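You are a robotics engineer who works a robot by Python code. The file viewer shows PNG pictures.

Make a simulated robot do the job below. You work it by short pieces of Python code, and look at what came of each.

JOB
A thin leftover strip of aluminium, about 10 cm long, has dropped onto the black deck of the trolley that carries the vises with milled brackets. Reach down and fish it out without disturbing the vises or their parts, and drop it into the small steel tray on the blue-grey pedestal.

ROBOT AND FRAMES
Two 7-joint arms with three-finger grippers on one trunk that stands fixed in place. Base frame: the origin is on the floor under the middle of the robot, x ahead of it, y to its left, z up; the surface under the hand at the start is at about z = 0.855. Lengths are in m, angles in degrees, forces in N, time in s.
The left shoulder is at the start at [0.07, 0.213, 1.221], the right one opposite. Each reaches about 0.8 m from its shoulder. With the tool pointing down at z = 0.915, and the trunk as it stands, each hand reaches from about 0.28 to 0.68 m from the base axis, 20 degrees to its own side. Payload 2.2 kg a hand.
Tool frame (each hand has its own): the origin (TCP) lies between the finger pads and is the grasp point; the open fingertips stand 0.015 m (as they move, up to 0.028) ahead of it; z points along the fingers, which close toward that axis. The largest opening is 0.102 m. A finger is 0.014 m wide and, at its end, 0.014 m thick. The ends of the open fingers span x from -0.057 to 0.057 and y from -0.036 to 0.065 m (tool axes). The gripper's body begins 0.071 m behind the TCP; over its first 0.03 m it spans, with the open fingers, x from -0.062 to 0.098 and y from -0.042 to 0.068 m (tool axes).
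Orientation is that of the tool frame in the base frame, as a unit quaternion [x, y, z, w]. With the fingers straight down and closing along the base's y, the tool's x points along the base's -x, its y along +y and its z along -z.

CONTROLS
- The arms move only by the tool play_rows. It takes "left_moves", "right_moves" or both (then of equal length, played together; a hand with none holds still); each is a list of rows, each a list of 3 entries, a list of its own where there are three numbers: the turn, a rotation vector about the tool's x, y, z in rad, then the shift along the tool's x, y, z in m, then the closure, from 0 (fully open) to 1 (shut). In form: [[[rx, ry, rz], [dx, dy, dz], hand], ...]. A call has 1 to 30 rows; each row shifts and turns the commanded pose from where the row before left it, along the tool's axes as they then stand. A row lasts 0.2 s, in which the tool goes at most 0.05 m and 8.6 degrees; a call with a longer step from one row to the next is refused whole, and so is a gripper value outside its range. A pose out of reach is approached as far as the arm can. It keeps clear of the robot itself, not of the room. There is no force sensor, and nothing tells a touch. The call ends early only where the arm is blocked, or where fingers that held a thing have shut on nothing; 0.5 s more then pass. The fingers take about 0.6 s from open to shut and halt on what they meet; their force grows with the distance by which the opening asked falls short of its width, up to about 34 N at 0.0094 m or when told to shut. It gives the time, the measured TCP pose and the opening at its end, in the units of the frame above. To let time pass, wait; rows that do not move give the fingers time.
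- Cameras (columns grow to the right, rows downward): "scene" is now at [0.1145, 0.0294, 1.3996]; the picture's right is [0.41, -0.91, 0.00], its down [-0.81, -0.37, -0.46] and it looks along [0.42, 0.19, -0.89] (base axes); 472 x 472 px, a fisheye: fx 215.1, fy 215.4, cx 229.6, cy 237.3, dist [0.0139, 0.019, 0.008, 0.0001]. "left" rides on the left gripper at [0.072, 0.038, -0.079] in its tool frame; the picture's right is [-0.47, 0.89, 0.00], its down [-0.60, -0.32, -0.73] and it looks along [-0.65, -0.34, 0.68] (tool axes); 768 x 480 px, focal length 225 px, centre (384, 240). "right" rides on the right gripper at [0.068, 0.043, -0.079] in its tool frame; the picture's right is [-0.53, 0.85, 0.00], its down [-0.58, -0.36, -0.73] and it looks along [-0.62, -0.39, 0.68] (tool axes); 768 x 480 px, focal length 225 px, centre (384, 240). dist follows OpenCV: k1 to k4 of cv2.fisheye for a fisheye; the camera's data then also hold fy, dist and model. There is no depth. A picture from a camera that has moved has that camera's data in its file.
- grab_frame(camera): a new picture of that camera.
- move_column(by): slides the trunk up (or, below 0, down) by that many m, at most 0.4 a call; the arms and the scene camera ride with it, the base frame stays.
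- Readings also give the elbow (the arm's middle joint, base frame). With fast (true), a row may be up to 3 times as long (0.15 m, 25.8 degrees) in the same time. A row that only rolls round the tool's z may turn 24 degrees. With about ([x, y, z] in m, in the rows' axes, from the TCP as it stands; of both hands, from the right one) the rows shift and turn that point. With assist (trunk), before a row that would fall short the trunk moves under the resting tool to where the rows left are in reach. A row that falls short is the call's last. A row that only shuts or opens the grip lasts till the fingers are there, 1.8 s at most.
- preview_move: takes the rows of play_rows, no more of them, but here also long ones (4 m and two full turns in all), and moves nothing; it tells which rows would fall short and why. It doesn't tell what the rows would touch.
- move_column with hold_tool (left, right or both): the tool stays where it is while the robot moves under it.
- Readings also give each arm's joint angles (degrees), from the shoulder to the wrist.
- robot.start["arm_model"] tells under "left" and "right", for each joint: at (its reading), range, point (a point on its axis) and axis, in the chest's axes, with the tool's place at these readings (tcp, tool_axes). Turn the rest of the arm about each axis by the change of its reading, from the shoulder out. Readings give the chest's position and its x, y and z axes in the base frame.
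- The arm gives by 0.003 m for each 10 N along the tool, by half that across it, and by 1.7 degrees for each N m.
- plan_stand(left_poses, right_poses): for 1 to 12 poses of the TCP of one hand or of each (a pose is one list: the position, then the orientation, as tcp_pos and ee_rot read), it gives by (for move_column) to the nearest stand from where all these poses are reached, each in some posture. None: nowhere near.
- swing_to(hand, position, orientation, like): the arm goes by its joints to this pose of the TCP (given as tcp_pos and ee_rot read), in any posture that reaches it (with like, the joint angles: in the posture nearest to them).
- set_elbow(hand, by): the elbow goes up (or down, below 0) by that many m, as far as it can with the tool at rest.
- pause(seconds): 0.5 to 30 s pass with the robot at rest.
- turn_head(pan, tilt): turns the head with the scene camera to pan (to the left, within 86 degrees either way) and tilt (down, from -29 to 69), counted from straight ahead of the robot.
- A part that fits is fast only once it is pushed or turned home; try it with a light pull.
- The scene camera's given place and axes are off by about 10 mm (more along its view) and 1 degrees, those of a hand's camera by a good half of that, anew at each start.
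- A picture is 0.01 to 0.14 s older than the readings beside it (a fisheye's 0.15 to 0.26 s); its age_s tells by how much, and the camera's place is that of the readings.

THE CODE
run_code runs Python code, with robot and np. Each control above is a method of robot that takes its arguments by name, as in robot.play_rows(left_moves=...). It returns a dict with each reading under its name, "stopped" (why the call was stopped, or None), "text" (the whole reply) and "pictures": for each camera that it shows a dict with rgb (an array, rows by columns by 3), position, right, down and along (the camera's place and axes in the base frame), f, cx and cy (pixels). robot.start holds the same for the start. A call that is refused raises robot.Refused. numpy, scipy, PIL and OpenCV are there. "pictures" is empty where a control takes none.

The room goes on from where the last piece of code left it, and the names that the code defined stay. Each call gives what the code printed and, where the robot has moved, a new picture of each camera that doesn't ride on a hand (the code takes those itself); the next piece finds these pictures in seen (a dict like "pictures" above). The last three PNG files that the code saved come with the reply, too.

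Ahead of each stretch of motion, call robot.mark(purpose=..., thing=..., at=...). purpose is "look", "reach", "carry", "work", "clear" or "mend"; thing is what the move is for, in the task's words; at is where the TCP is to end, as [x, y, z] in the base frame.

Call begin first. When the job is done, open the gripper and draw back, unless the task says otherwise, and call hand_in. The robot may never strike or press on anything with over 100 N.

Request:
begin()

```text
The code runs in /workdir/runs/start0.
time_s: 0.0
left_tcp_pos: [0.4307, 0.2783, 1.181]
left_ee_rot: [-0.001, 1.0, 0.0, 0.0]
left_opening: 0.1
left_joint angles: [-29.7, 131.3, 42.0, 103.0, 125.1, -86.4, 36.9]
left_elbow: [0.1932, 0.4279, 1.3968]
right_tcp_pos: [0.5119, -0.0393, 1.087]
right_ee_rot: [-0.001, 1.0, 0.0, 0.001]
right_opening: 0.0997
right_joint angles: [91.7, 16.0, -77.0, 79.7, -90.8, 103.5, -116.2]
right_elbow: [0.3689, -0.2702, 1.2362]
trunk travel left (down, up): [-0.759, 0.181]
chest position: [0.0003, -0.0, 1.221]
chest axes: [[1.0, 0.0, 0.0], [0.0, 1.0, 0.0], [0.0, 0.0, 1.0]]
head pan, tilt: [24.5, 62.3]
at 0 s; pictures: scene
```

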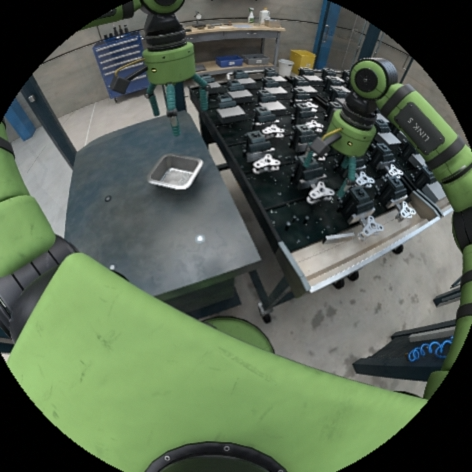

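```python
from PIL import Image
import cv2
print(robot.start.keys())
def save(p,name,scale=1,crop=None):
    im=Image.fromarray(p['rgb'])
    if crop: im=im.crop(crop)
    if scale!=1: im=im.resize((int(im.width*scale),int(im.height*scale)),Image.LANCZOS)
    im.save(name)
P={}
for c in ['scene','left','right']:
    r=robot.grab_frame(camera=c)
    p=r['pictures'][c]; P[c]=p
    print(c,{k:v for k,v in p.items() if k!='rgb'})
save(P['scene'],'s.png',2.5)
save(P['left'],'l.png',1.5)
save(P['right'],'r.png',2)
print(robot.start['arm_model'])
```

```text
dict_keys(['stopped', 'text', 'time_s', 'left_tcp_pos', 'left_ee_rot', 'left_opening', 'left_joint angles', 'left_elbow', 'right_tcp_pos', 'right_ee_rot', 'right_opening', 'right_joint angles', 'right_elbow', 'trunk travel left (down, up)', 'chest position', 'chest axes', 'head pan, tilt', 'pictures', 'arm_model'])
scene {'position': array([0.1145, 0.0294, 1.3996]), 'right': array([ 0.4143, -0.9101,  0.    ]), 'down': array([-0.8061, -0.367 , -0.4643]), 'along': array([ 0.4226,  0.1924, -0.8857]), 'f': 215.1, 'cx': 229.6, 'cy': 237.3, 'fy': 215.4, 'dist': array([0.0139, 0.019 , 0.008 , 0.0001]), 'model': 'fisheye', 'age_s': 0.213}
left {'position': array([0.3592, 0.3174, 1.2609]), 'right': array([ 0.464 ,  0.8858, -0.0016]), 'down': array([ 0.6045, -0.3154,  0.7315]), 'along': array([ 0.6474, -0.3404, -0.6818]), 'f': 225.0, 'cx': 384.0, 'cy': 240.0, 'age_s': 0.048}
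right {'position': array([0.4453, 0.0046, 1.1662]), 'right': array([ 5.342e-01,  8.453e-01, -5.000e-04]), 'down': array([ 0.5767, -0.364 ,  0.7314]), 'along': array([ 0.6181, -0.3911, -0.6819]), 'f': 225.0, 'cx': 384.0, 'cy': 240.0, 'age_s': 0.048}
{'left': {'at': [-29.65, 131.29, 41.97, 102.98, 125.1, -86.45, 36.94], 'range': [[-66.0, 170.0], [-23.0, 147.0], [-147.0, 147.0], [2.0, 144.0], [-164.0, 164.0], [-115.0, 115.0], [-172.0, 172.0]], 'point': [[0.07, 0.1462, 0.0], [0.07, 0.2133, 0.0], [0.0995, 0.2813, 0.0519], [0.1942, 0.4272, 0.1749], [0.2802, 0.3921, 0.1859], [0.4314, 0.2787, 0.1742], [0.4314, 0.2787, 0.1192]], 'axis': [[0.0, -1.0, 0.0], [0.8691, 0.0, -0.4947], [-0.3264, -0.7514, -0.5734], [0.3048, 0.4906, -0.8164], [-0.7986, 0.5988, 0.0617], [-0.5999, -0.8001, -0.0005], [-0.0005, -0.0002, 1.0]], 'slides': [False, False, False, False, False, False, False], 'tcp': [0.4315, 0.2788, -0.0393], 'tool_axes': [[-1.0, -0.0012, -0.0005], [-0.0012, 1.0, 0.0002], [0.0005, 0.0002, -1.0]]}, 'right': {'at': [91.72, 16.03, -77.03, 79.69, -90.78, 103.52, -116.22], 'range': [[-66.0, 170.0], [-23.0, 147.0], [-147.0, 147.0], [2.0, 144.0], [-164.0, 164.0], [-115.0, 115.0], [-172.0, 172.0]], 'point': [[0.07, -0.1462, 0.0], [0.07, -0.2133, 0.0], [0.1569, -0.2383, 0.0026], [0.3673, -0.2697, 0.0154], [0.4314, -0.2046, 0.0358], [0.5128, -0.0395, 0.0801], [0.5128, -0.0395, 0.0251]], 'axis': [[0.0, -1.0, 0.0], [0.03, 0.0, -0.9995], [0.9607, -0.2762, 0.0288], [-0.0912, -0.2157, 0.9722], [0.43, 0.8721, 0.2338], [-0.8969, 0.4422, 0.0], [0.0, 0.0, -1.0]], 'slides': [False, False, False, False, False, False, False], 'tcp': [0.5128, -0.0395, -0.1334], 'tool_axes': [[-1.0, 0.0004, 0.0], [0.0004, 1.0, 0.0], [0.0, 0.0, -1.0]]}}
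at 0 s; pictures: s.png, l.png, r.png
```

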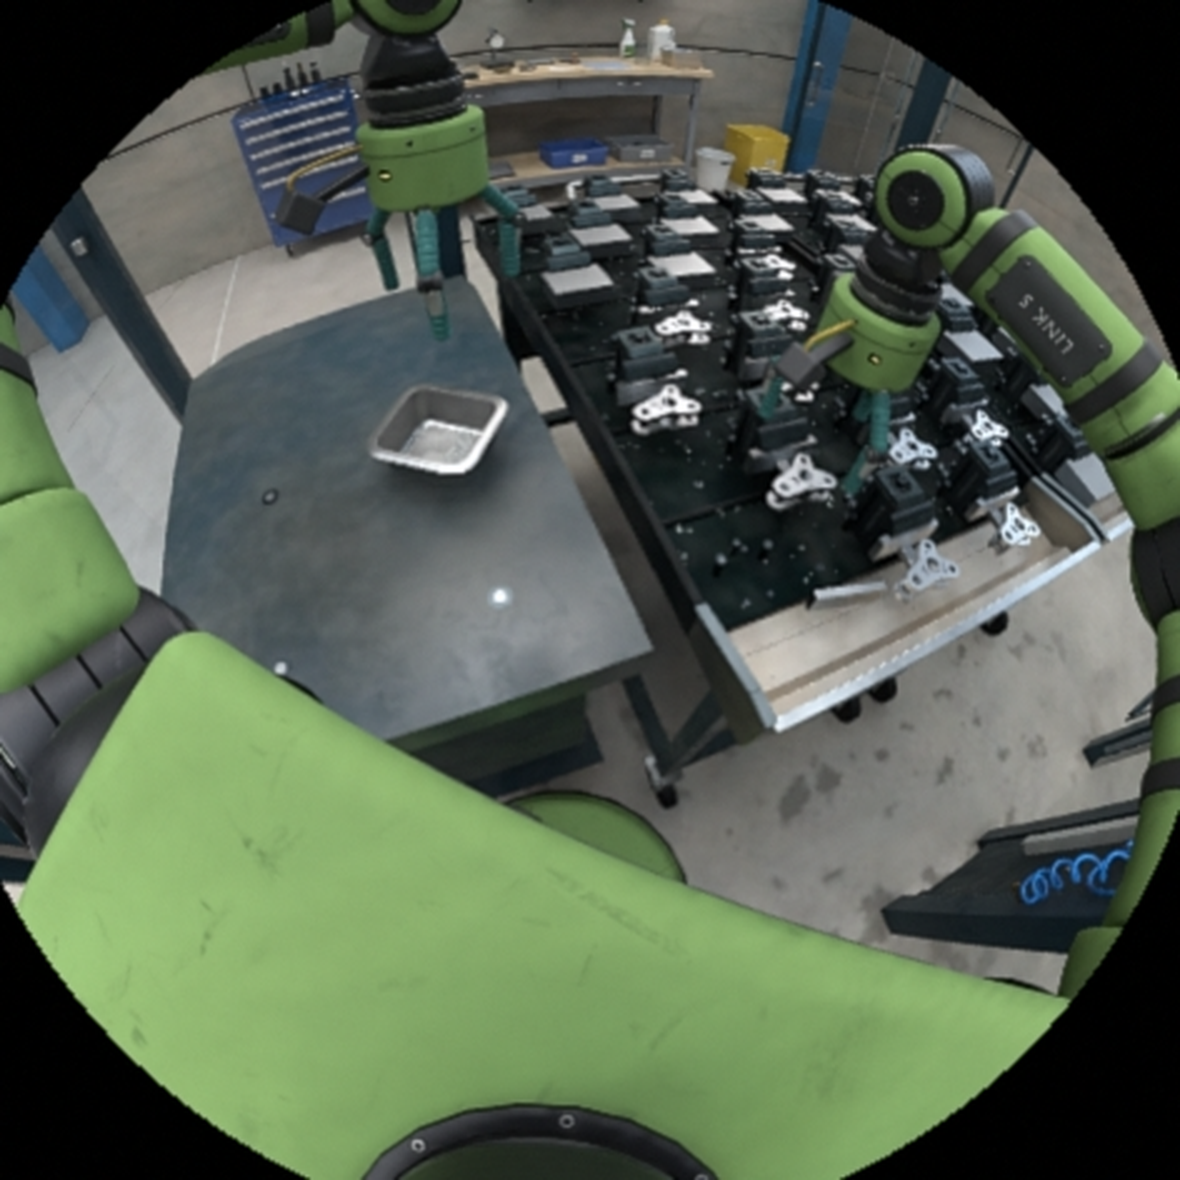

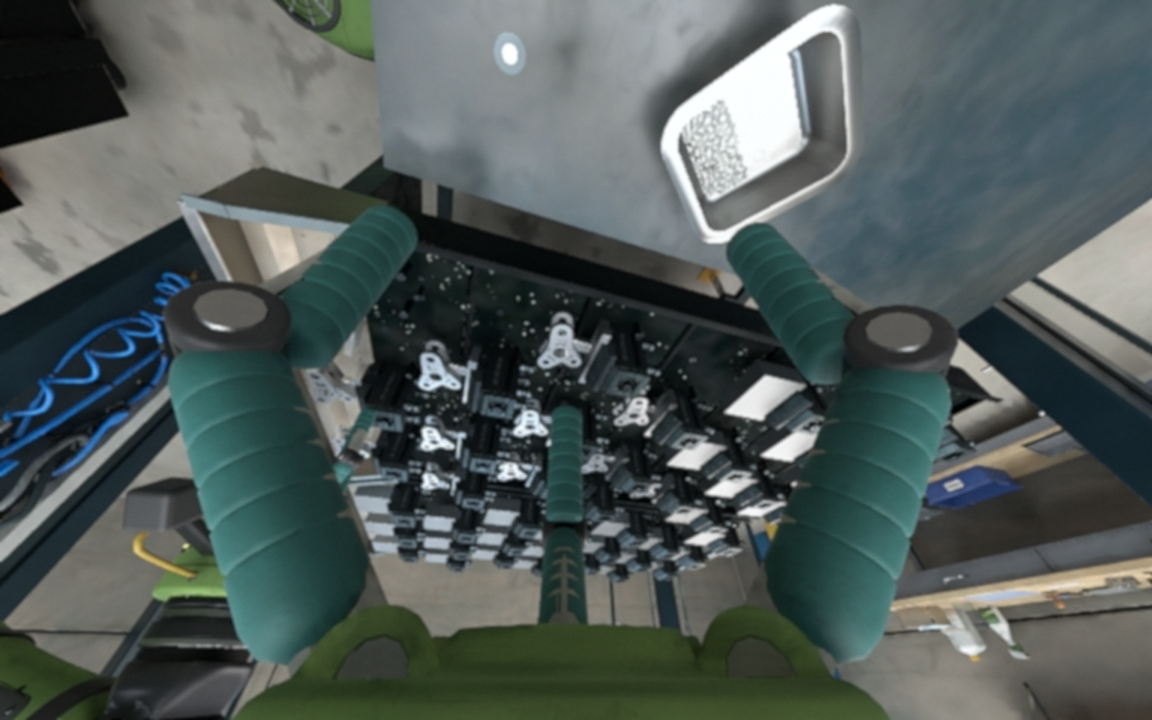

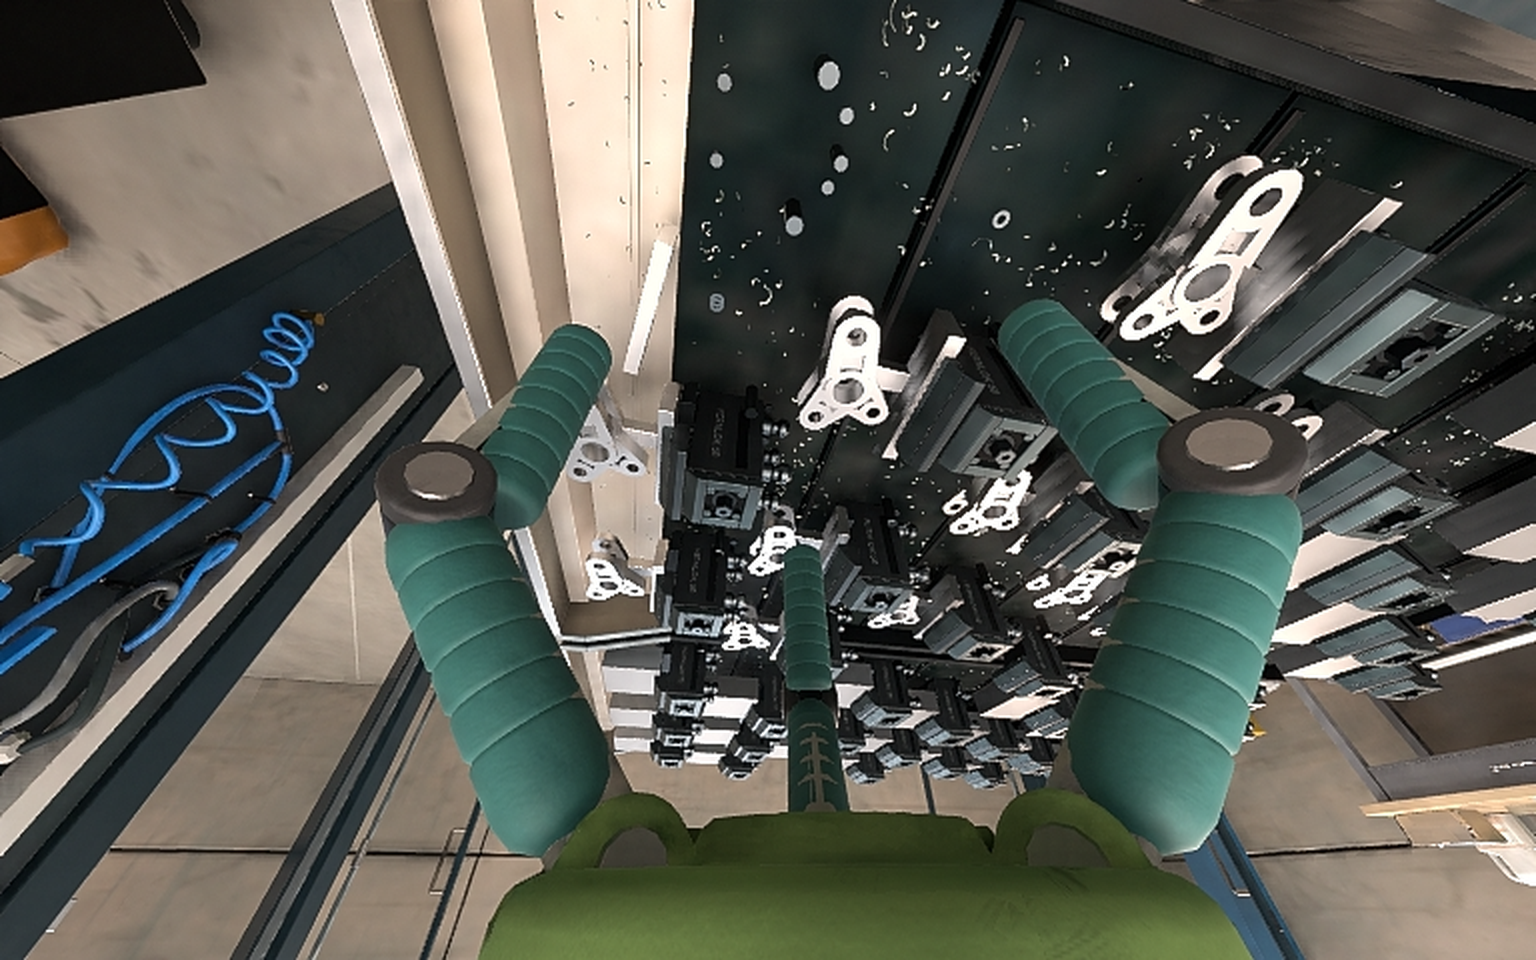

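```python
save(P['scene'],'s.png',7,crop=(270,170,450,310))
save(P['right'],'r.png',5,crop=(220,60,460,280))
save(P['left'],'l.png',5,crop=(100,90,340,310))
```

```text
at 0 s; pictures: s.png, r.png, l.png
```

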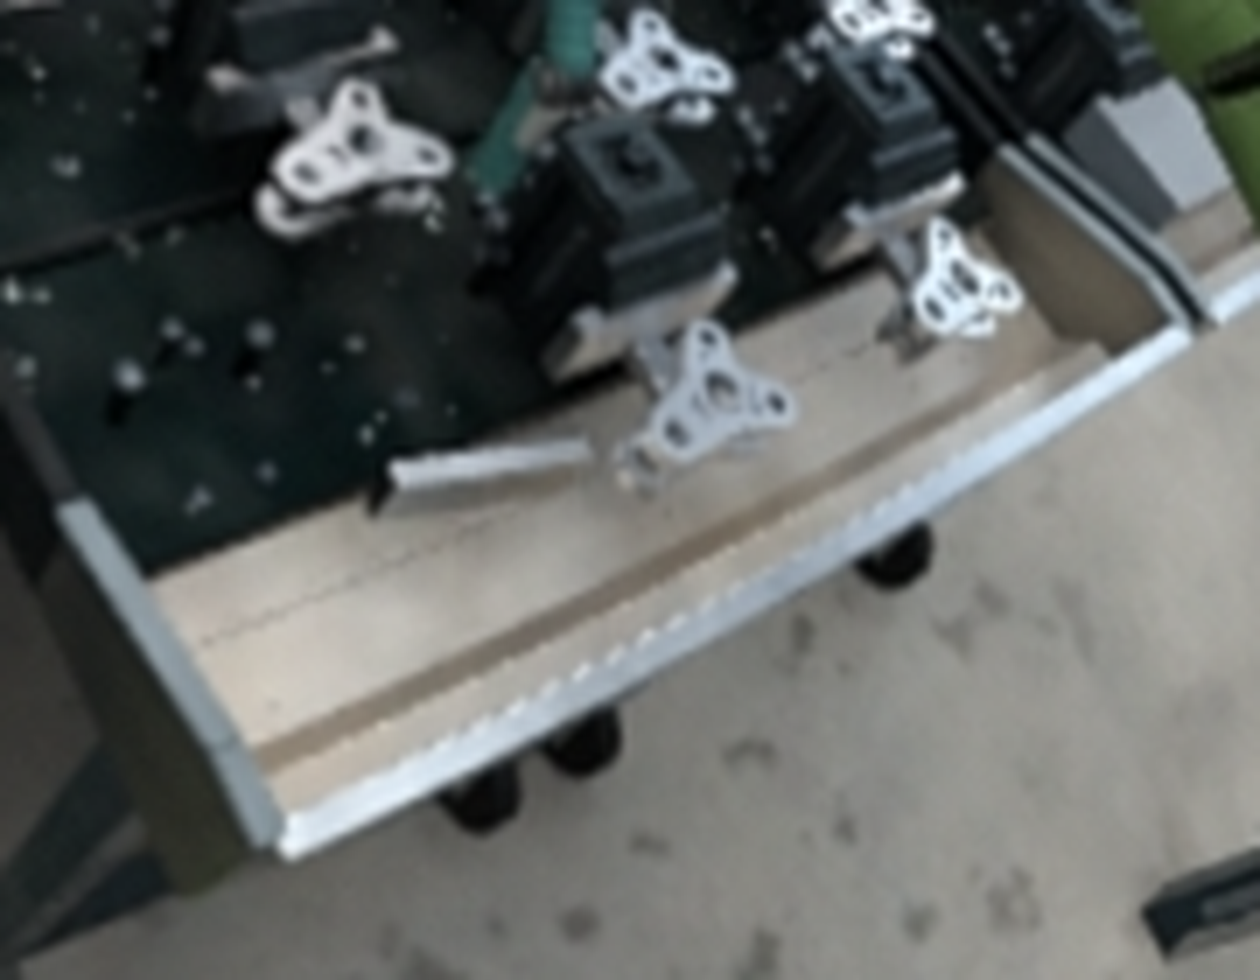

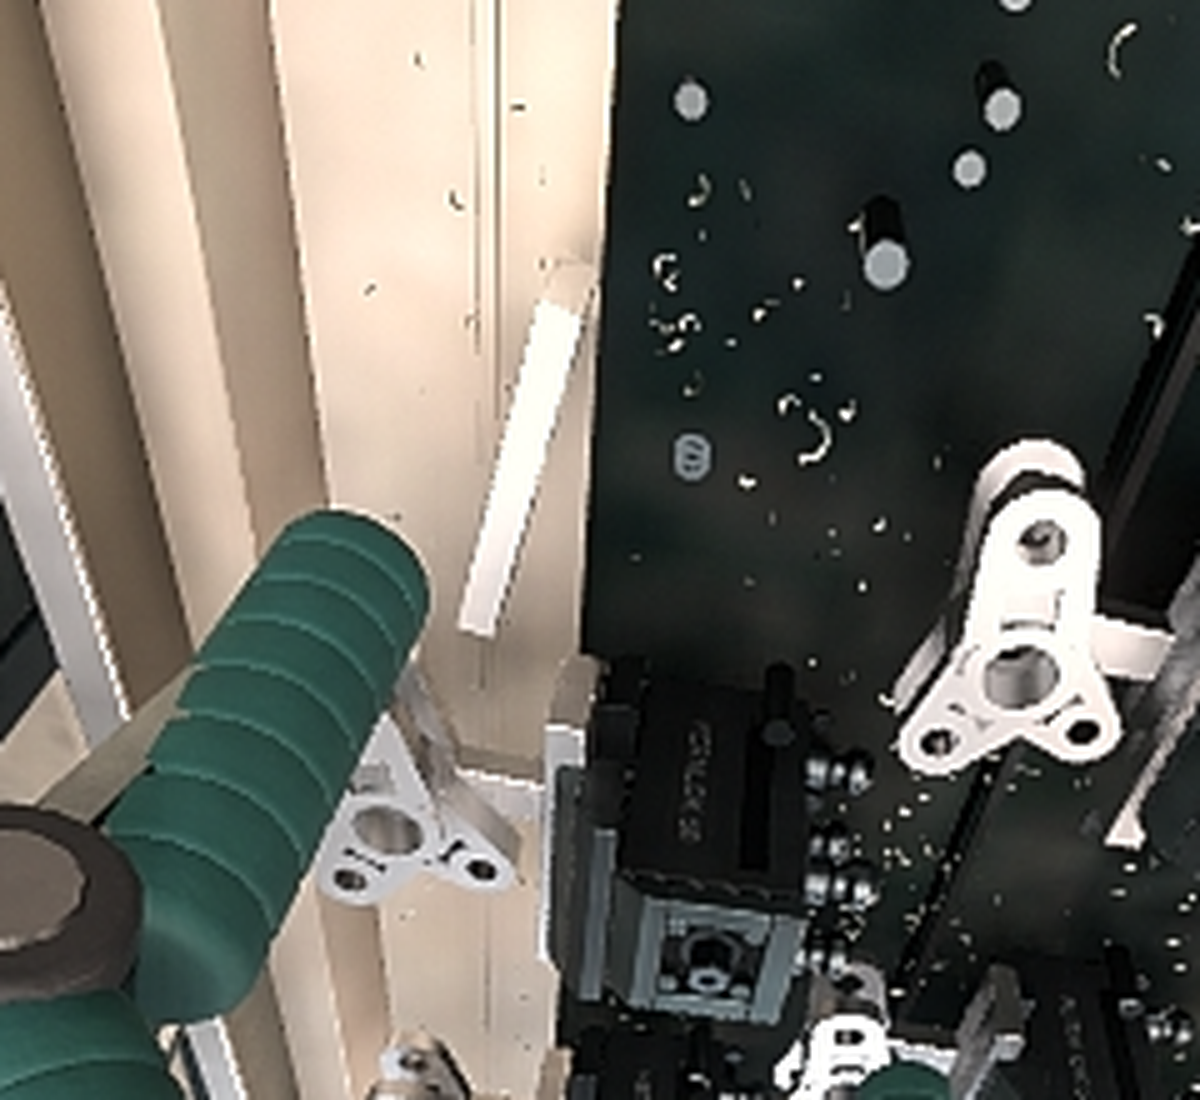

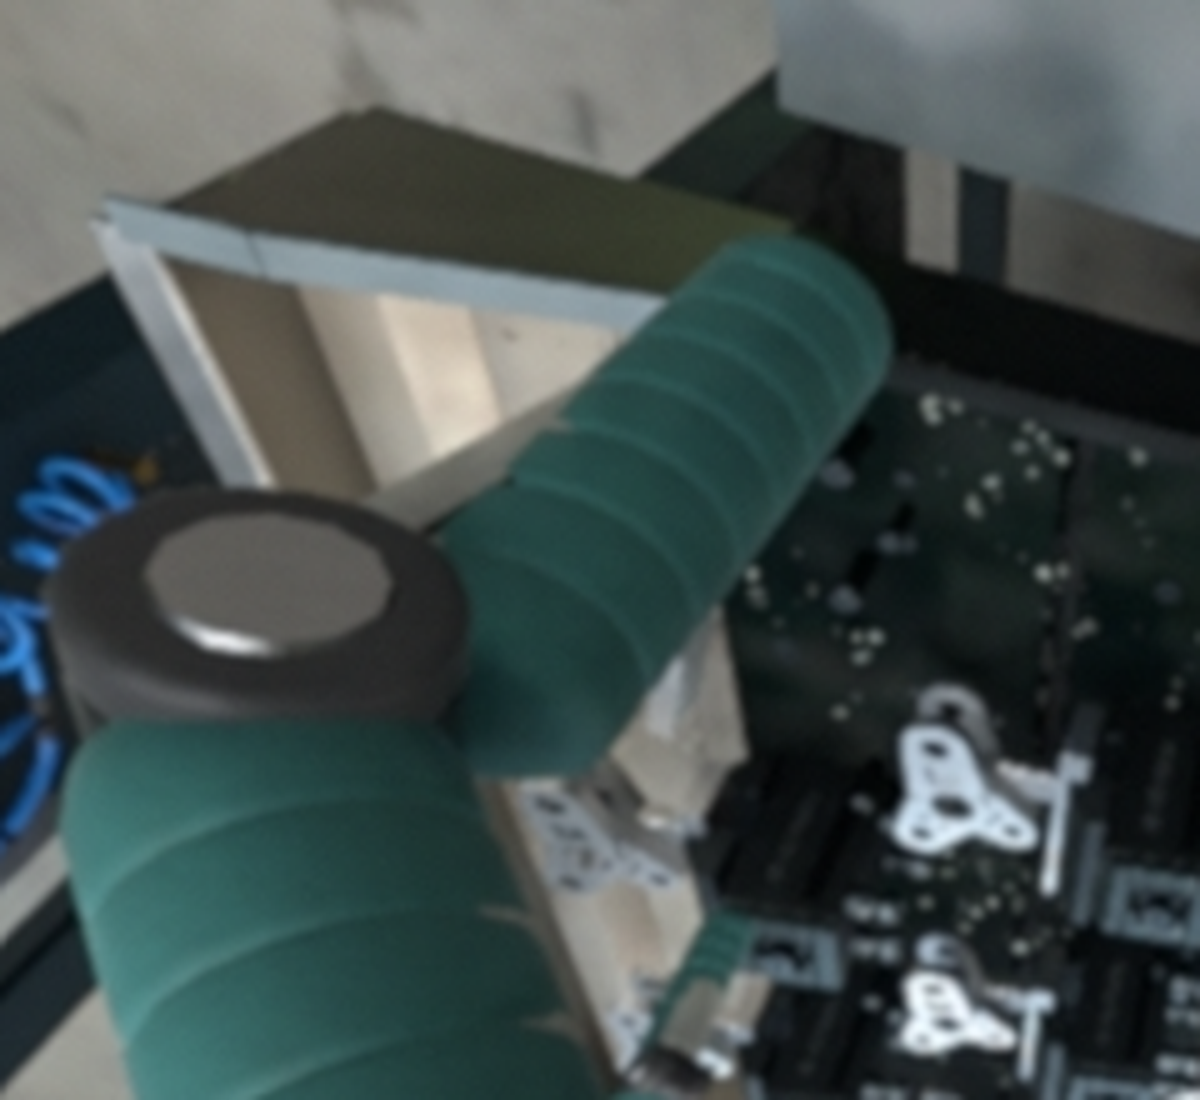

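```python
def ray(p,u,v):
    if p.get('model')=='fisheye':
        K=np.array([[p['f'],0,p['cx']],[0,p['fy'],p['cy']],[0,0,1.]])
        x,y=cv2.fisheye.undistortPoints(np.array([[[u,v]]],float),K,np.array(p['dist'],float))[0,0]
    else:
        x=(u-p['cx'])/p['f']; y=(v-p['cy'])/p['f']
    d=x*p['right']+y*p['down']+p['along']
    return np.array(p['position']),d/np.linalg.norm(d)
def proj(p,X):
    d=np.array(X)-p['position']
    x,y,z=d@p['right'],d@p['down'],d@p['along']
    if p.get('model')=='fisheye':
        r=np.hypot(x,y); th=np.arctan2(r,z); k=p['dist']
        td=th*(1+k[0]*th**2+k[1]*th**4+k[2]*th**6+k[3]*th**8)
        return np.array([p['cx']+p['f']*td*x/r,p['cy']+p['fy']*td*y/r])
    return np.array([p['cx']+p['f']*x/z,p['cy']+p['f']*y/z])
def tri(*rs):
    A=np.zeros((3,3));b=np.zeros(3)
    for o,d in rs:
        M=np.eye(3)-np.outer(d,d);A+=M;b+=M@o
    X=np.linalg.solve(A,b)
    return X,[round(float(np.linalg.norm(np.cross(X-o,d))),4) for o,d in rs]
def onz(r,z):
    o,d=r; return o+d*(z-o[2])/d[2]
np.set_printoptions(precision=4,suppress=True)
S=lambda u,v: ray(P['scene'],270+u/7-.5,170+v/7-.5)
R=lambda u,v: ray(P['right'],220+u/5-.5,60+v/5-.5)
L=lambda u,v: ray(P['left'],100+u/5-.5,90+v/5-.5)
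print('strip near top',tri(S(393,472),R(562,308)))
print('strip far top',tri(S(586,448),R(478,632)), tri(S(586,448),R(478,632),L(658,732)))
print('bracket1 hole big',tri(S(362,143),R(1022,676),L(953,806)))
print('bracket1 hole 1',tri(S(308,178),R(1042,541),L(934,748)))
print('bracket1 hole 2',tri(S(430,158),R(938,742),L(921,833)))
print('bracket1 hole 3',tri(S(360,98),R(1084,732),L(1014,831)))
print('bracket2 big',tri(S(722,390),R(388,829)))
print('bracket2 h',tri(S(778,405),R(350,879),L(572,883)))
print('bracket2 h',tri(S(708,340),R(482,869),L(660,878)))
print('bracket2 near',tri(S(678,433),L(548,803)))
print('pin',tri(S(260,332),R(886,264),L(845,600)))
print('pin',tri(S(173,328),R(1003,108),L(890,543)))
print('corner',tri(S(285,850),L(100,215)))
for z in (0.8,0.82,0.84,0.855,0.87):
    print(z,onz(R(562,308),z),onz(R(478,632),z),onz(S(393,472),z),onz(S(586,448),z))
```

```text
strip near top (array([ 0.5034, -0.1182,  0.8439]), [0.0036, 0.0036])
strip far top (array([ 0.5705, -0.2184,  0.83  ]), [0.0023, 0.0023]) (array([ 0.5442, -0.1989,  0.8714]), [0.006, 0.0138, 0.0086])
bracket1 hole big (array([ 0.606 , -0.0492,  0.9324]), [0.0073, 0.0094, 0.0024])
bracket1 hole 1 (array([ 0.5755, -0.0302,  0.9306]), [0.0074, 0.0098, 0.0028])
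bracket1 hole 2 (array([ 0.6163, -0.08  ,  0.929 ]), [0.0083, 0.0109, 0.003])
bracket1 hole 3 (array([ 0.6365, -0.0439,  0.9273]), [0.007, 0.0084, 0.0016])
bracket2 big (array([ 0.5889, -0.2613,  0.8882]), [0.0013, 0.0013])
bracket2 h (array([ 0.5742, -0.273 ,  0.9169]), [0.0054, 0.0141, 0.0095])
bracket2 h (array([ 0.5928, -0.2327,  0.9168]), [0.0063, 0.0139, 0.0084])
bracket2 near (array([ 0.5209, -0.2197,  0.9275]), [0.0002, 0.0002])
pin (array([ 0.5178, -0.0355,  0.8914]), [0.0054, 0.0097, 0.0048])
pin (array([ 0.5068, -0.0004,  0.8865]), [0.0054, 0.0092, 0.0044])
corner (array([ 0.2956, -0.1013,  0.9108]), [0.0, 0.0])
0.8 [ 0.5103 -0.1306  0.8   ] [ 0.5802 -0.2356  0.8   ] [ 0.5357 -0.1338  0.8   ] [ 0.5964 -0.2338  0.8   ]
0.82 [ 0.5068 -0.1232  0.82  ] [ 0.5728 -0.2224  0.82  ] [ 0.5217 -0.1284  0.82  ] [ 0.5804 -0.225   0.82  ]
0.84 [ 0.5032 -0.1159  0.84  ] [ 0.5654 -0.2093  0.84  ] [ 0.5076 -0.1229  0.84  ] [ 0.5643 -0.2163  0.84  ]
0.855 [ 0.5005 -0.1103  0.855 ] [ 0.5599 -0.1995  0.855 ] [ 0.4971 -0.1188  0.855 ] [ 0.5522 -0.2097  0.855 ]
0.87 [ 0.4979 -0.1048  0.87  ] [ 0.5544 -0.1897  0.87  ] [ 0.4866 -0.1148  0.87  ] [ 0.5402 -0.2031  0.87  ]
at 0 s; pictures: none, as the robot has not moved
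```

```python
save(P['scene'],'s.png',10,crop=(130,130,230,210))
save(P['left'],'l.png',5,crop=(410,0,610,180))
save(P['scene'],'s2.png',7,crop=(220,40,420,220))
```

```text
at 0 s; pictures: s.png, l.png, s2.png
```

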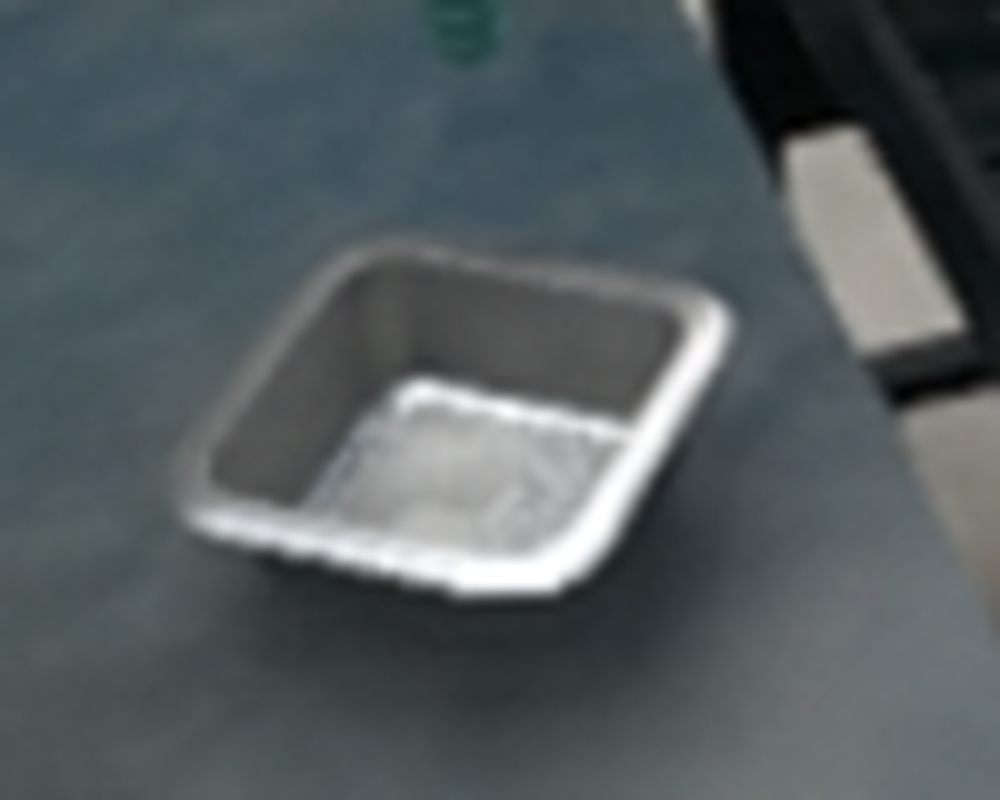

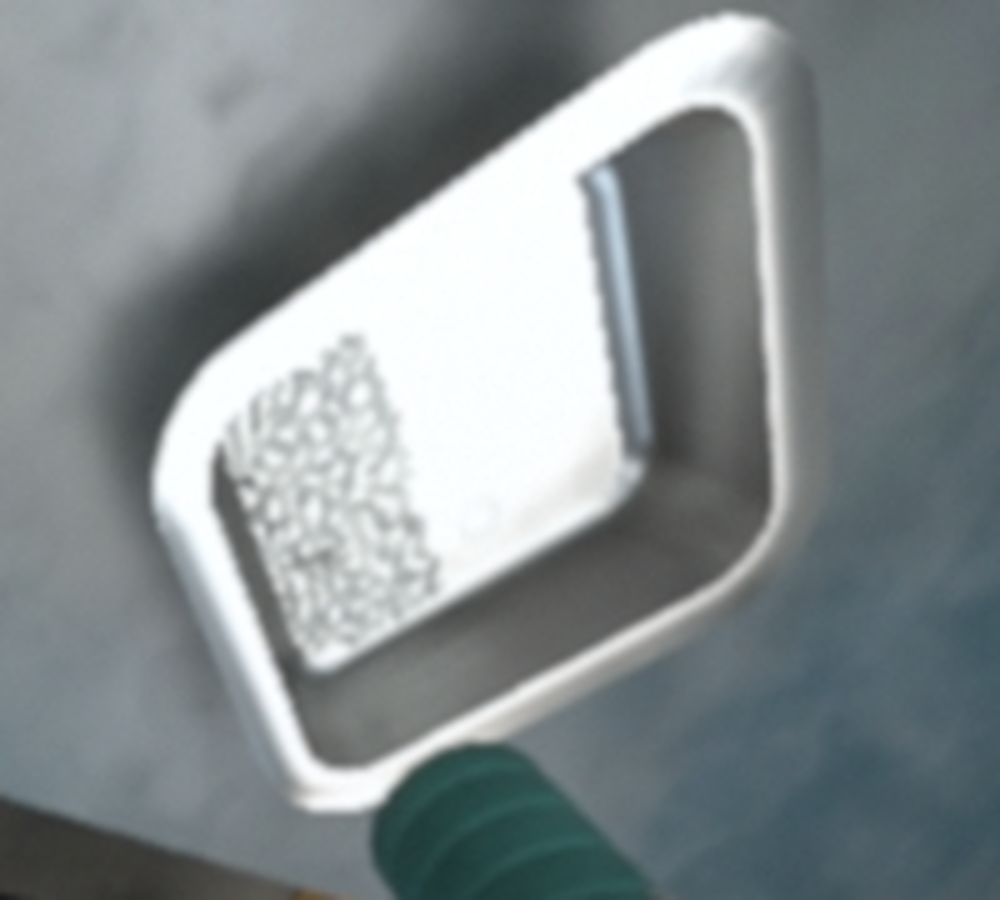

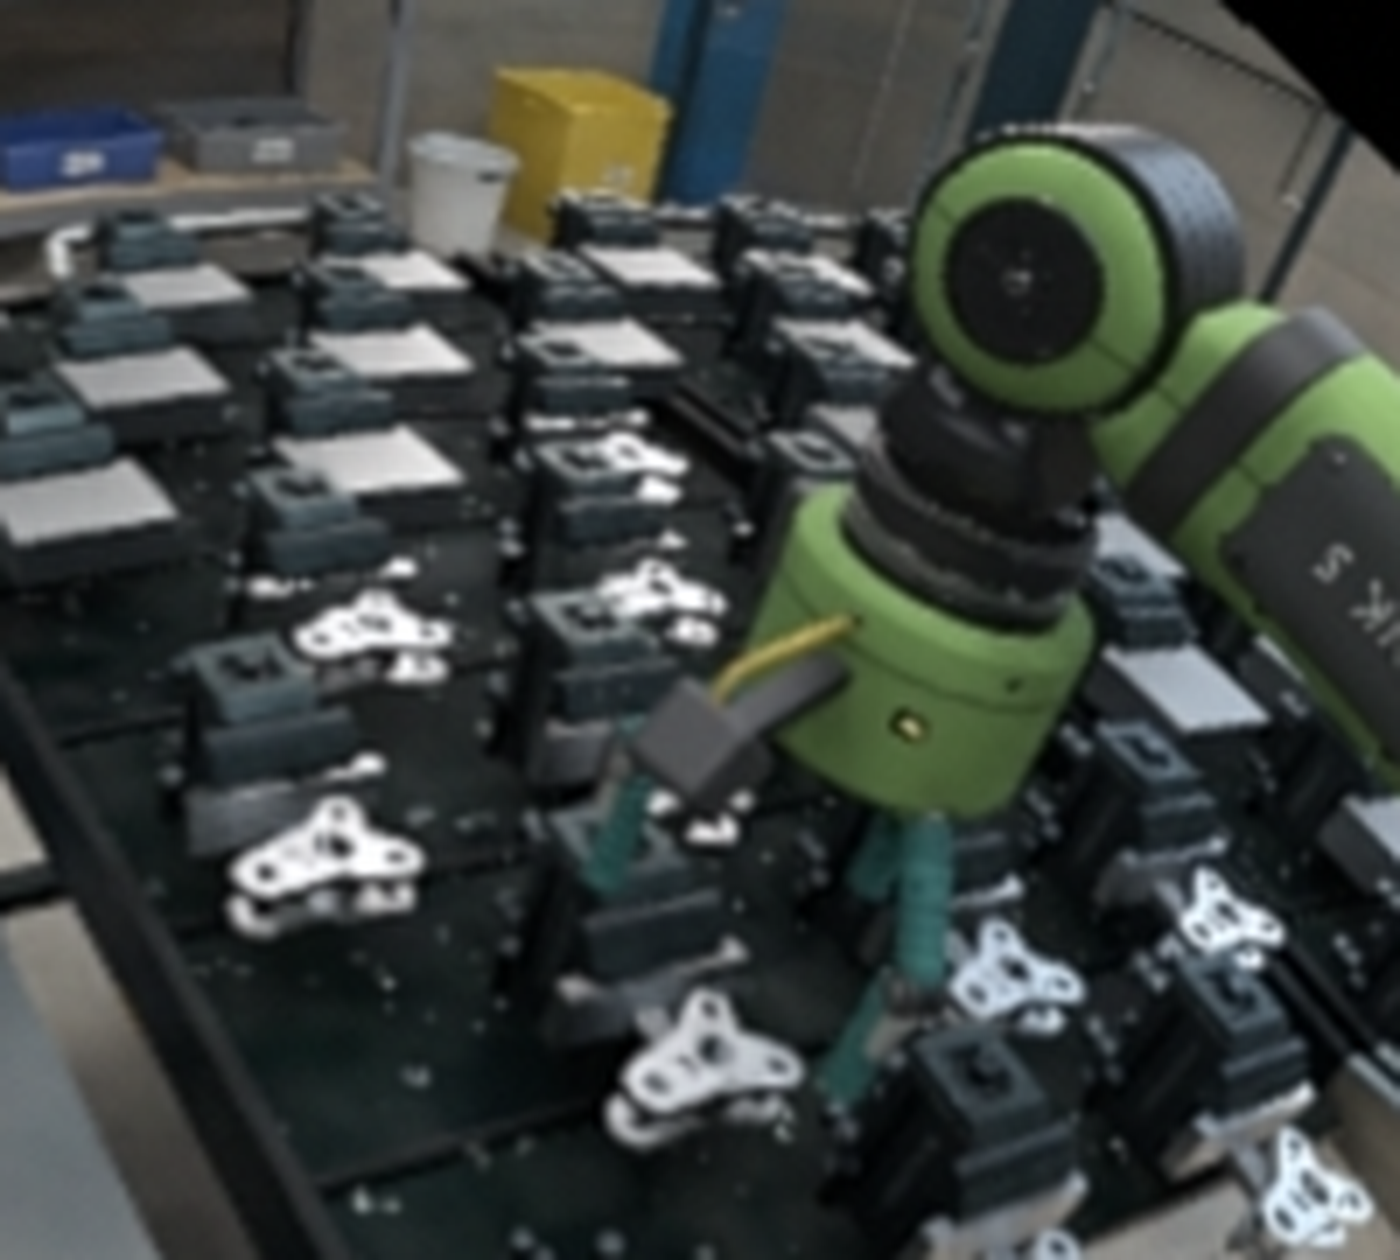

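```python
S2=lambda u,v: ray(P['scene'],130+u/10-.5,130+v/10-.5)
L2=lambda u,v: ray(P['left'],410+u/5-.5,0+v/5-.5)
for n,a,b in [('near-left',(190,505),(760,55)),('far-left',(385,245),(785,555)),('far-right',(715,305),(315,795)),('near-right',(555,580),(185,450)),('bottom far-left',(412,385),(635,475))]:
    print(n,tri(S2(*a),L2(*b)))
print('vise top centre',tri(S(630,165),R(708,965),L(785,960)))
print('vise top centre',tri(S(630,165),R(708,965)),tri(S(630,165),L(785,960)))
for n,a,b in [('A',(565,135),(808,918)),('B',(632,118),(778,1022)),('C',(700,205),(632,1005)),('D',(635,230),(642,900)),('jaw',(588,320),(565,732))]:
    print(n,tri(S(*a),R(*b)))
```

```text
near-left (array([0.4727, 0.5166, 0.8459]), [0.0024, 0.0024])
far-left (array([0.6071, 0.5209, 0.858 ]), [0.0015, 0.0015])
far-right (array([0.6083, 0.3673, 0.8745]), [0.0001, 0.0001])
near-right (array([0.4841, 0.359 , 0.8594]), [0.003, 0.003])
bottom far-left (array([0.5788, 0.4965, 0.8153]), [0.0006, 0.0006])
vise top centre (array([ 0.628 , -0.1634,  0.9634]), [0.0083, 0.012, 0.0056])
vise top centre (array([ 0.6814, -0.1925,  0.9114]), [0.0006, 0.0006]) (array([ 0.6261, -0.1704,  0.9624]), [0.0032, 0.0032])
A (array([ 0.695 , -0.1599,  0.8975]), [0.0018, 0.0018])
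B (array([ 0.7339, -0.1988,  0.8983]), [0.0023, 0.0023])
C (array([ 0.6974, -0.2425,  0.8954]), [0.0026, 0.0026])
D (array([ 0.6566, -0.2046,  0.8949]), [0.0004, 0.0004])
jaw (array([ 0.5899, -0.1835,  0.8906]), [0.0036, 0.0036])
at 0 s; pictures: none, as the robot has not moved
```

```python
from scipy.spatial.transform import Rotation as Rot
from scipy.optimize import least_squares
F={'s0':('scene',P['scene']),'l0':('left',P['left']),'r0':('right',P['right'])}
sp=lambda u,v:(270+u/7-.5,170+v/7-.5)
rp=lambda u,v:(220+u/5-.5,60+v/5-.5)
lp=lambda u,v:(100+u/5-.5,90+v/5-.5)
sp2=lambda u,v:(130+u/10-.5,130+v/10-.5)
lp2=lambda u,v:(410+u/5-.5,v/5-.5)
sp3=lambda u,v:(220+u/7-.5,40+v/7-.5)
rf=lambda u,v:(u/2-.5,v/2-.5)
lf=lambda u,v:(u/1.5-.5,v/1.5-.5)
sf=lambda u,v:(u/2.5-.5,v/2.5-.5)
O={
'strip_n':{'s0':sp(393,472),'r0':rp(562,308)},
'strip_f':{'s0':sp(586,446),'r0':rp(478,632),'l0':lp(658,732)},
'b1_big':{'s0':sp(362,143),'r0':rp(1022,676),'l0':lp(953,806)},
'b1_1':{'s0':sp(308,178),'r0':rp(1042,541),'l0':lp(934,748)},
'b1_2':{'s0':sp(430,158),'r0':rp(938,742),'l0':lp(921,833)},
'b1_3':{'s0':sp(360,98),'r0':rp(1084,732),'l0':lp(1014,831)},
'b2_big':{'s0':sp(722,390),'r0':rp(388,829)},
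'b2_2':{'s0':sp(778,405),'r0':rp(350,879),'l0':lp(572,883)},
'b2_3':{'s0':sp(708,340),'r0':rp(482,869),'l0':lp(660,878)},
'b2_1':{'s0':sp(678,433),'l0':lp(548,803)},
'pinA':{'s0':sp(260,332),'r0':rp(886,264),'l0':lp(845,600)},
'pinB':{'s0':sp(173,328),'r0':rp(1003,108),'l0':lp(890,543)},
'pinC':{'s0':sp(130,375),'r0':rf(828,75),'l0':lp(836,474)},
'vise2':{'s0':sp(630,165),'r0':rp(708,965),'l0':lp(785,960)},
'corner':{'s0':sp(280,852),'l0':lp(100,215)},
'b3_big':{'s0':sp3(337,847),'r0':rf(1206,283)},
'b3_1':{'s0':sp3(266,873),'r0':rf(1266,201)},
'b3_2':{'s0':sp3(400,858),'r0':rf(1143,323)},
'b3_3':{'s0':sp3(338,812),'r0':rf(1209,317)},
'tray_nl':{'s0':sp2(190,505),'l0':lp2(760,55)},
'tray_fl':{'s0':sp2(385,245),'l0':lp2(785,555)},
'tray_fr':{'s0':sp2(715,305),'l0':lp2(315,795)},
'tray_nr':{'s0':sp2(555,580),'l0':lp2(185,450)},
'tray_bfl':{'s0':sp2(412,385),'l0':lp2(635,475)},
'ped_corner':{'s0':sf(652,650),'l0':lf(385,167)},
}
CAMS=['scene','left','right']
def corr(p,e):
    M=np.array([p['right'],p['down'],p['along']]).T
    U,_,Vt=np.linalg.svd(M);M=U@Vt
    M2=M@Rot.from_rotvec(e[3:]).as_matrix()
    q=dict(p);q['position']=p['position']+M@e[:3];q['right'],q['down'],q['along']=M2.T
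    return q
def BA(O,verbose=True,extra=None):
    names=[n for n in O if len(O[n])>1]
    X0=np.array([tri(*[ray(F[f][1],*uv) for f,uv in O[n].items()])[0] for n in names])
    sig={'scene':np.array([.006,.006,.01,.012,.012,.012]),'left':np.array([.004,.004,.006,.007,.007,.007]),'right':np.array([.004,.004,.006,.007,.007,.007])}
    def res(x):
        E={c:x[6*i:6*i+6] for i,c in enumerate(CAMS)}
        C={f:corr(p,E[c]) for f,(c,p) in F.items()}
        X=x[18:].reshape(-1,3); r=[]
        for n,Xi in zip(names,X):
            for f,uv in O[n].items():
                r.append((proj(C[f],Xi)-uv)/(1.5 if n.startswith(('tray','corner','vise')) else .5))
        r+= [E[c]/sig[c] for c in CAMS]
        if extra: r.append(extra(dict(zip(names,X)),C))
        return np.concatenate(r)
    s=least_squares(res,np.r_[np.zeros(18),X0.ravel()],loss='soft_l1',x_scale=0.01)
    x=s.x;E={c:x[6*i:6*i+6] for i,c in enumerate(CAMS)}
    C={f:corr(p,E[c]) for f,(c,p) in F.items()}
    X=dict(zip(names,x[18:].reshape(-1,3)))
    cov=np.linalg.pinv(s.jac.T@s.jac); sd=np.sqrt(np.diag(cov))[18:].reshape(-1,3)
    if verbose:
        for c in CAMS: print(c,E[c][:3],np.degrees(E[c][3:]))
        for i,n in enumerate(names): print(n,X[n],'sd',sd[i],{f:round(float(np.linalg.norm(proj(C[f],X[n])-uv)),1) for f,uv in O[n].items()})
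    return E,C,X
E,C,X=BA(O)
dq=[0,1,0,0]
for h in ['left','right']:
    for pos in ([0.51,-0.145,0.885],[0.53,0.42,0.90]):
        try: print(h,pos,robot.plan_stand(**{h+'_poses':[pos+dq]})['text'])
        except Exception as e: print(h,pos,e)
```

```text
scene [ 0.0025 -0.0004  0.0093] [ 0.4123 -0.1453 -0.5485]
left [0.0038 0.0002 0.0012] [ 0.1263  0.4393 -0.1452]
right [-0.0038 -0.0002 -0.0058] [-0.041  -1.0125  0.1508]
strip_n [ 0.4888 -0.1082  0.8765] sd [0.0065 0.008  0.0111] {'s0': 0.1, 'r0': 0.0}
strip_f [ 0.5438 -0.1943  0.8754] sd [0.0079 0.0103 0.0115] {'s0': 0.1, 'r0': 0.2, 'l0': 0.5}
b1_big [ 0.6134 -0.0505  0.9251] sd [0.0085 0.0071 0.0095] {'s0': 0.4, 'r0': 0.1, 'l0': 0.1}
b1_1 [ 0.581  -0.0299  0.9249] sd [0.0077 0.0066 0.0094] {'s0': 0.6, 'r0': 0.3, 'l0': 0.1}
b1_2 [ 0.6228 -0.0808  0.9227] sd [0.0088 0.0077 0.0097] {'s0': 0.4, 'r0': 0.2, 'l0': 0.1}
b1_3 [ 0.6454 -0.0456  0.9183] sd [0.0092 0.0071 0.0098] {'s0': 0.2, 'r0': 0.2, 'l0': 0.2}
b2_big [ 0.5603 -0.2327  0.9271] sd [0.0083 0.0111 0.0103] {'s0': 0.1, 'r0': 0.1}
b2_2 [ 0.5715 -0.2651  0.9223] sd [0.0087 0.0121 0.0106] {'s0': 0.1, 'r0': 0.3, 'l0': 0.4}
b2_3 [ 0.5923 -0.2286  0.9192] sd [0.0089 0.0112 0.0105] {'s0': 0.0, 'r0': 0.0, 'l0': 0.1}
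b2_1 [ 0.5273 -0.2131  0.926 ] sd [0.0076 0.0107 0.0102] {'s0': 0.5, 'l0': 0.4}
pinA [ 0.5202 -0.035   0.8879] sd [0.0067 0.0066 0.0102] {'s0': 0.3, 'r0': 0.1, 'l0': 0.2}
pinB [0.5091 0.0006 0.8831] sd [0.0065 0.0061 0.0103] {'s0': 0.1, 'r0': 0.0, 'l0': 0.0}
pinC [0.4737 0.0109 0.8883] sd [0.0059 0.0058 0.0101] {'s0': 0.3, 'r0': 0.2, 'l0': 0.2}
vise2 [ 0.6321 -0.1642  0.9603] sd [0.0106 0.0106 0.0106] {'s0': 0.7, 'r0': 0.3, 'l0': 1.2}
corner [ 0.3016 -0.096   0.91  ] sd [0.0053 0.0084 0.0106] {'s0': 0.3, 'l0': 0.2}
b3_big [0.6543 0.1413 0.9244] sd [0.0101 0.0059 0.0109] {'s0': 0.1, 'r0': 0.0}
b3_1 [0.6248 0.1654 0.9211] sd [0.009  0.0058 0.0106] {'s0': 0.1, 'r0': 0.0}
b3_2 [0.665  0.1132 0.922 ] sd [0.0108 0.006  0.0114] {'s0': 0.3, 'r0': 0.1}
b3_3 [0.6921 0.1513 0.911 ] sd [0.0114 0.0063 0.0116] {'s0': 0.5, 'r0': 0.1}
tray_nl [0.4774 0.5238 0.8387] sd [0.0084 0.0143 0.0211] {'s0': 0.1, 'l0': 0.0}
tray_fl [0.6128 0.5324 0.8493] sd [0.0197 0.0188 0.0292] {'s0': 1.3, 'l0': 0.4}
tray_fr [0.6149 0.3743 0.8677] sd [0.0137 0.0087 0.0188] {'s0': 0.4, 'l0': 0.2}
tray_nr [0.4903 0.3635 0.8533] sd [0.0079 0.0078 0.0169] {'s0': 0.7, 'l0': 0.3}
tray_bfl [0.5847 0.5057 0.8073] sd [0.0148 0.0151 0.0259] {'s0': 0.5, 'l0': 0.2}
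ped_corner [0.3788 0.0459 0.7994] sd [0.0051 0.0057 0.0124] {'s0': 0.5, 'l0': 0.2}
left [0.51, -0.145, 0.885] by: None
left [0.53, 0.42, 0.9] by: -0.1
right [0.51, -0.145, 0.885] by: 0.0
right [0.53, 0.42, 0.9] by: None
at 0 s; pictures: scene
```

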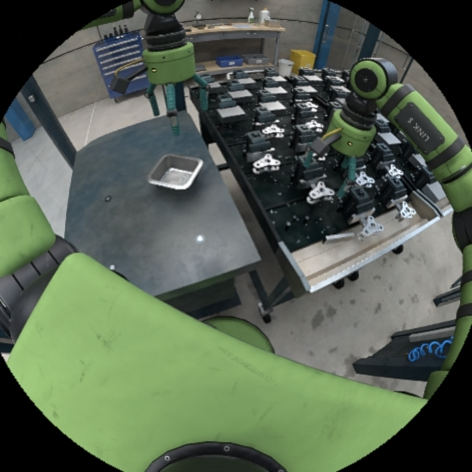

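```python
AM=robot.start['arm_model']
def fk(h,q,cz=1.221):
    m=AM[h];Rm=np.eye(3);t=np.zeros(3);pts=[]
    for i in range(7):
        a=np.array(m['axis'][i]);a=a/np.linalg.norm(a);p=np.array(m['point'][i])
        pts.append(Rm@p+t+[0,0,cz])
        Ri=Rot.from_rotvec(a*np.radians(q[i]-m['at'][i])).as_matrix()
        t=t+Rm@(p-Ri@p);Rm=Rm@Ri
    return Rm@np.array(m['tcp'])+t+[0,0,cz],Rm@np.array(m['tool_axes']).T,np.array(pts)
def ori(xdeg,lean=0,leandir=0):
    # tool x at azimuth xdeg when vertical; the wrist leans toward azimuth leandir
    a=np.radians(xdeg);x=np.array([np.cos(a),np.sin(a),0]);z=np.array([0,0,-1.]);M=np.array([x,np.cross(z,x),z]).T
    b=np.radians(leandir);ax=np.cross([0,0,1],[np.cos(b),np.sin(b),0])
    return Rot.from_rotvec(ax*np.radians(lean))*Rot.from_matrix(M)
import time
t0=time.time()
tip=np.array([0.512,-0.144,0.858])
for lean in (5,10,15,20,25,30,40):
    out=[]
    for xd in (123,3,243,-57):
        o=ori(xd,lean,123);p=tip-0.028*o.as_matrix()[:,2]
        out.append(robot.plan_stand(left_poses=[list(p)+list(o.as_quat())])['text'])
    print(lean,out)
for lean in (45,60,75,85):
    out=[]
    for tp in ([0.52,0.41,0.90],[0.545,0.44,0.90]):
        o=ori(144,lean,234);p=np.array(tp)-0.02*o.as_matrix()[:,2]
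        out.append(robot.plan_stand(right_poses=[list(p)+list(o.as_quat())])['text'])
    print('right',lean,out)
print(time.time()-t0)
```

```text
5 ['by: None', 'by: None', 'by: None', 'by: None']
10 ['by: None', 'by: None', 'by: None', 'by: None']
15 ['by: None', 'by: None', 'by: None', 'by: None']
20 ['by: 0.1', 'by: 0.1', 'by: 0.1', 'by: 0.1']
25 ['by: 0.1', 'by: 0.1', 'by: 0.1', 'by: 0.1']
30 ['by: 0.1', 'by: 0.1', 'by: 0.1', 'by: 0.1']
40 ['by: 0.0', 'by: 0.0', 'by: 0.0', 'by: 0.0']
right 45 ['by: None', 'by: None']
right 60 ['by: None', 'by: None']
right 75 ['by: None', 'by: None']
right 85 ['by: None', 'by: None']
4.032068967819214
at 0 s; pictures: scene
```

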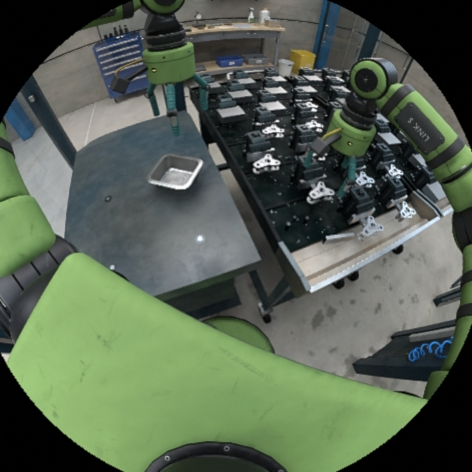

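```python
def ik(h,pos,Rm,q0,cz=1.221,margin=3,w=1e-4):
    rg=np.array(AM[h]['range']);lo=rg[:,0]+margin;hi=rg[:,1]-margin
    q0=np.clip(q0,lo+1e-3,hi-1e-3)
    def r(q):
        p,M,_=fk(h,q,cz)
        return np.r_[p-pos,0.2*Rot.from_matrix(M@Rm.T).as_rotvec(),w*np.radians(q-q0)]
    s=least_squares(r,q0,bounds=(lo,hi))
    return s.x,np.linalg.norm(s.fun[:6])
for ld in (95,110,123,140,160,180):
    out=[]
    for lean in (12,15,18,21,24,28):
        o=ori(123,lean,ld);p=tip-0.028*o.as_matrix()[:,2]
        out.append((lean,robot.plan_stand(left_poses=[list(p)+list(o.as_quat())])['text'][4:]))
    print(ld,out)
qL0=np.array(AM['left']['at'])
for cz in (1.15,1.221,1.27,1.32,1.37):
  for lean in (15,20,25):
    o=ori(123,lean,123);p=tip-0.028*o.as_matrix()[:,2]
    q,e=ik('left',p,o.as_matrix(),np.array([90,-10,80,30,90,-90,0.]),cz)
    print(cz,lean,q.round(0),round(e,4),fk('left',q,cz)[2][[3,5]].round(3).tolist())
```

```text
95 [(12, 'None'), (15, 'None'), (18, 'None'), (21, 'None'), (24, 'None'), (28, '0.0')]
110 [(12, 'None'), (15, 'None'), (18, 'None'), (21, '0.1'), (24, '0.1'), (28, '0.1')]
123 [(12, 'None'), (15, 'None'), (18, '0.1'), (21, '0.1'), (24, '0.1'), (28, '0.1')]
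140 [(12, 'None'), (15, 'None'), (18, '0.1'), (21, '0.1'), (24, '0.1'), (28, '0.1')]
160 [(12, 'None'), (15, 'None'), (18, '0.1'), (21, '0.1'), (24, '-0.1'), (28, '-0.1')]
180 [(12, 'None'), (15, 'None'), (18, '-0.1'), (21, '-0.1'), (24, '-0.1'), (28, '-0.1')]
1.15 15 [  52.  -17.  -42.   68.   27. -101.   -5.] 0.0 [[0.305, 0.105, 0.992], [0.478, -0.092, 1.091]]
1.15 20 [  46.  -17.  -38.   75.   22. -100.   -8.] 0.0 [[0.29, 0.109, 0.97], [0.467, -0.075, 1.085]]
1.15 25 [ 41. -17. -35.  81.  19. -98. -11.] 0.0 [[0.274, 0.111, 0.95], [0.456, -0.058, 1.077]]
1.221 15 [ 43. -20. -37.  63.  16. -93. -12.] 0.0 [[0.276, 0.094, 1.034], [0.478, -0.092, 1.091]]
1.221 20 [ 39. -18. -36.  70.  16. -91. -13.] 0.0 [[0.264, 0.105, 1.015], [0.467, -0.075, 1.085]]
1.221 25 [ 35. -15. -37.  76.  17. -87. -13.] 0.0 [[0.254, 0.119, 1.0], [0.456, -0.058, 1.077]]
1.27 15 [ 42. -19. -41.  56.  18. -84. -12.] 0.0 [[0.273, 0.099, 1.077], [0.478, -0.092, 1.091]]
1.27 20 [ 35. -19. -35.  63.  12. -83. -17.] 0.0 [[0.251, 0.1, 1.055], [0.467, -0.075, 1.085]]
1.27 25 [ 31. -17. -33.  69.  12. -80. -19.] 0.0 [[0.236, 0.11, 1.039], [0.456, -0.058, 1.077]]
1.32 15 [ 42. -20. -42.  45.  19. -74. -14.] 0.0 [[0.271, 0.093, 1.128], [0.478, -0.092, 1.091]]
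1.32 20 [ 34. -20. -33.  53.  11. -73. -20.] 0.0 [[0.246, 0.096, 1.103], [0.467, -0.075, 1.085]]
1.32 25 [ 29. -19. -29.  60.   9. -71. -24.] 0.0 [[0.226, 0.1, 1.086], [0.456, -0.058, 1.077]]
1.37 15 [ 56. -20. -90.  24.  67. -51.  -9.] 0.0011 [[0.296, 0.083, 1.215], [0.477, -0.091, 1.091]]
1.37 20 [ 38. -20. -39.  38.  17. -60. -19.] 0.0 [[0.258, 0.094, 1.165], [0.467, -0.075, 1.085]]
1.37 25 [ 31. -20. -29.  46.  10. -59. -26.] 0.0 [[0.233, 0.097, 1.143], [0.456, -0.058, 1.077]]
at 0 s; pictures: scene
```

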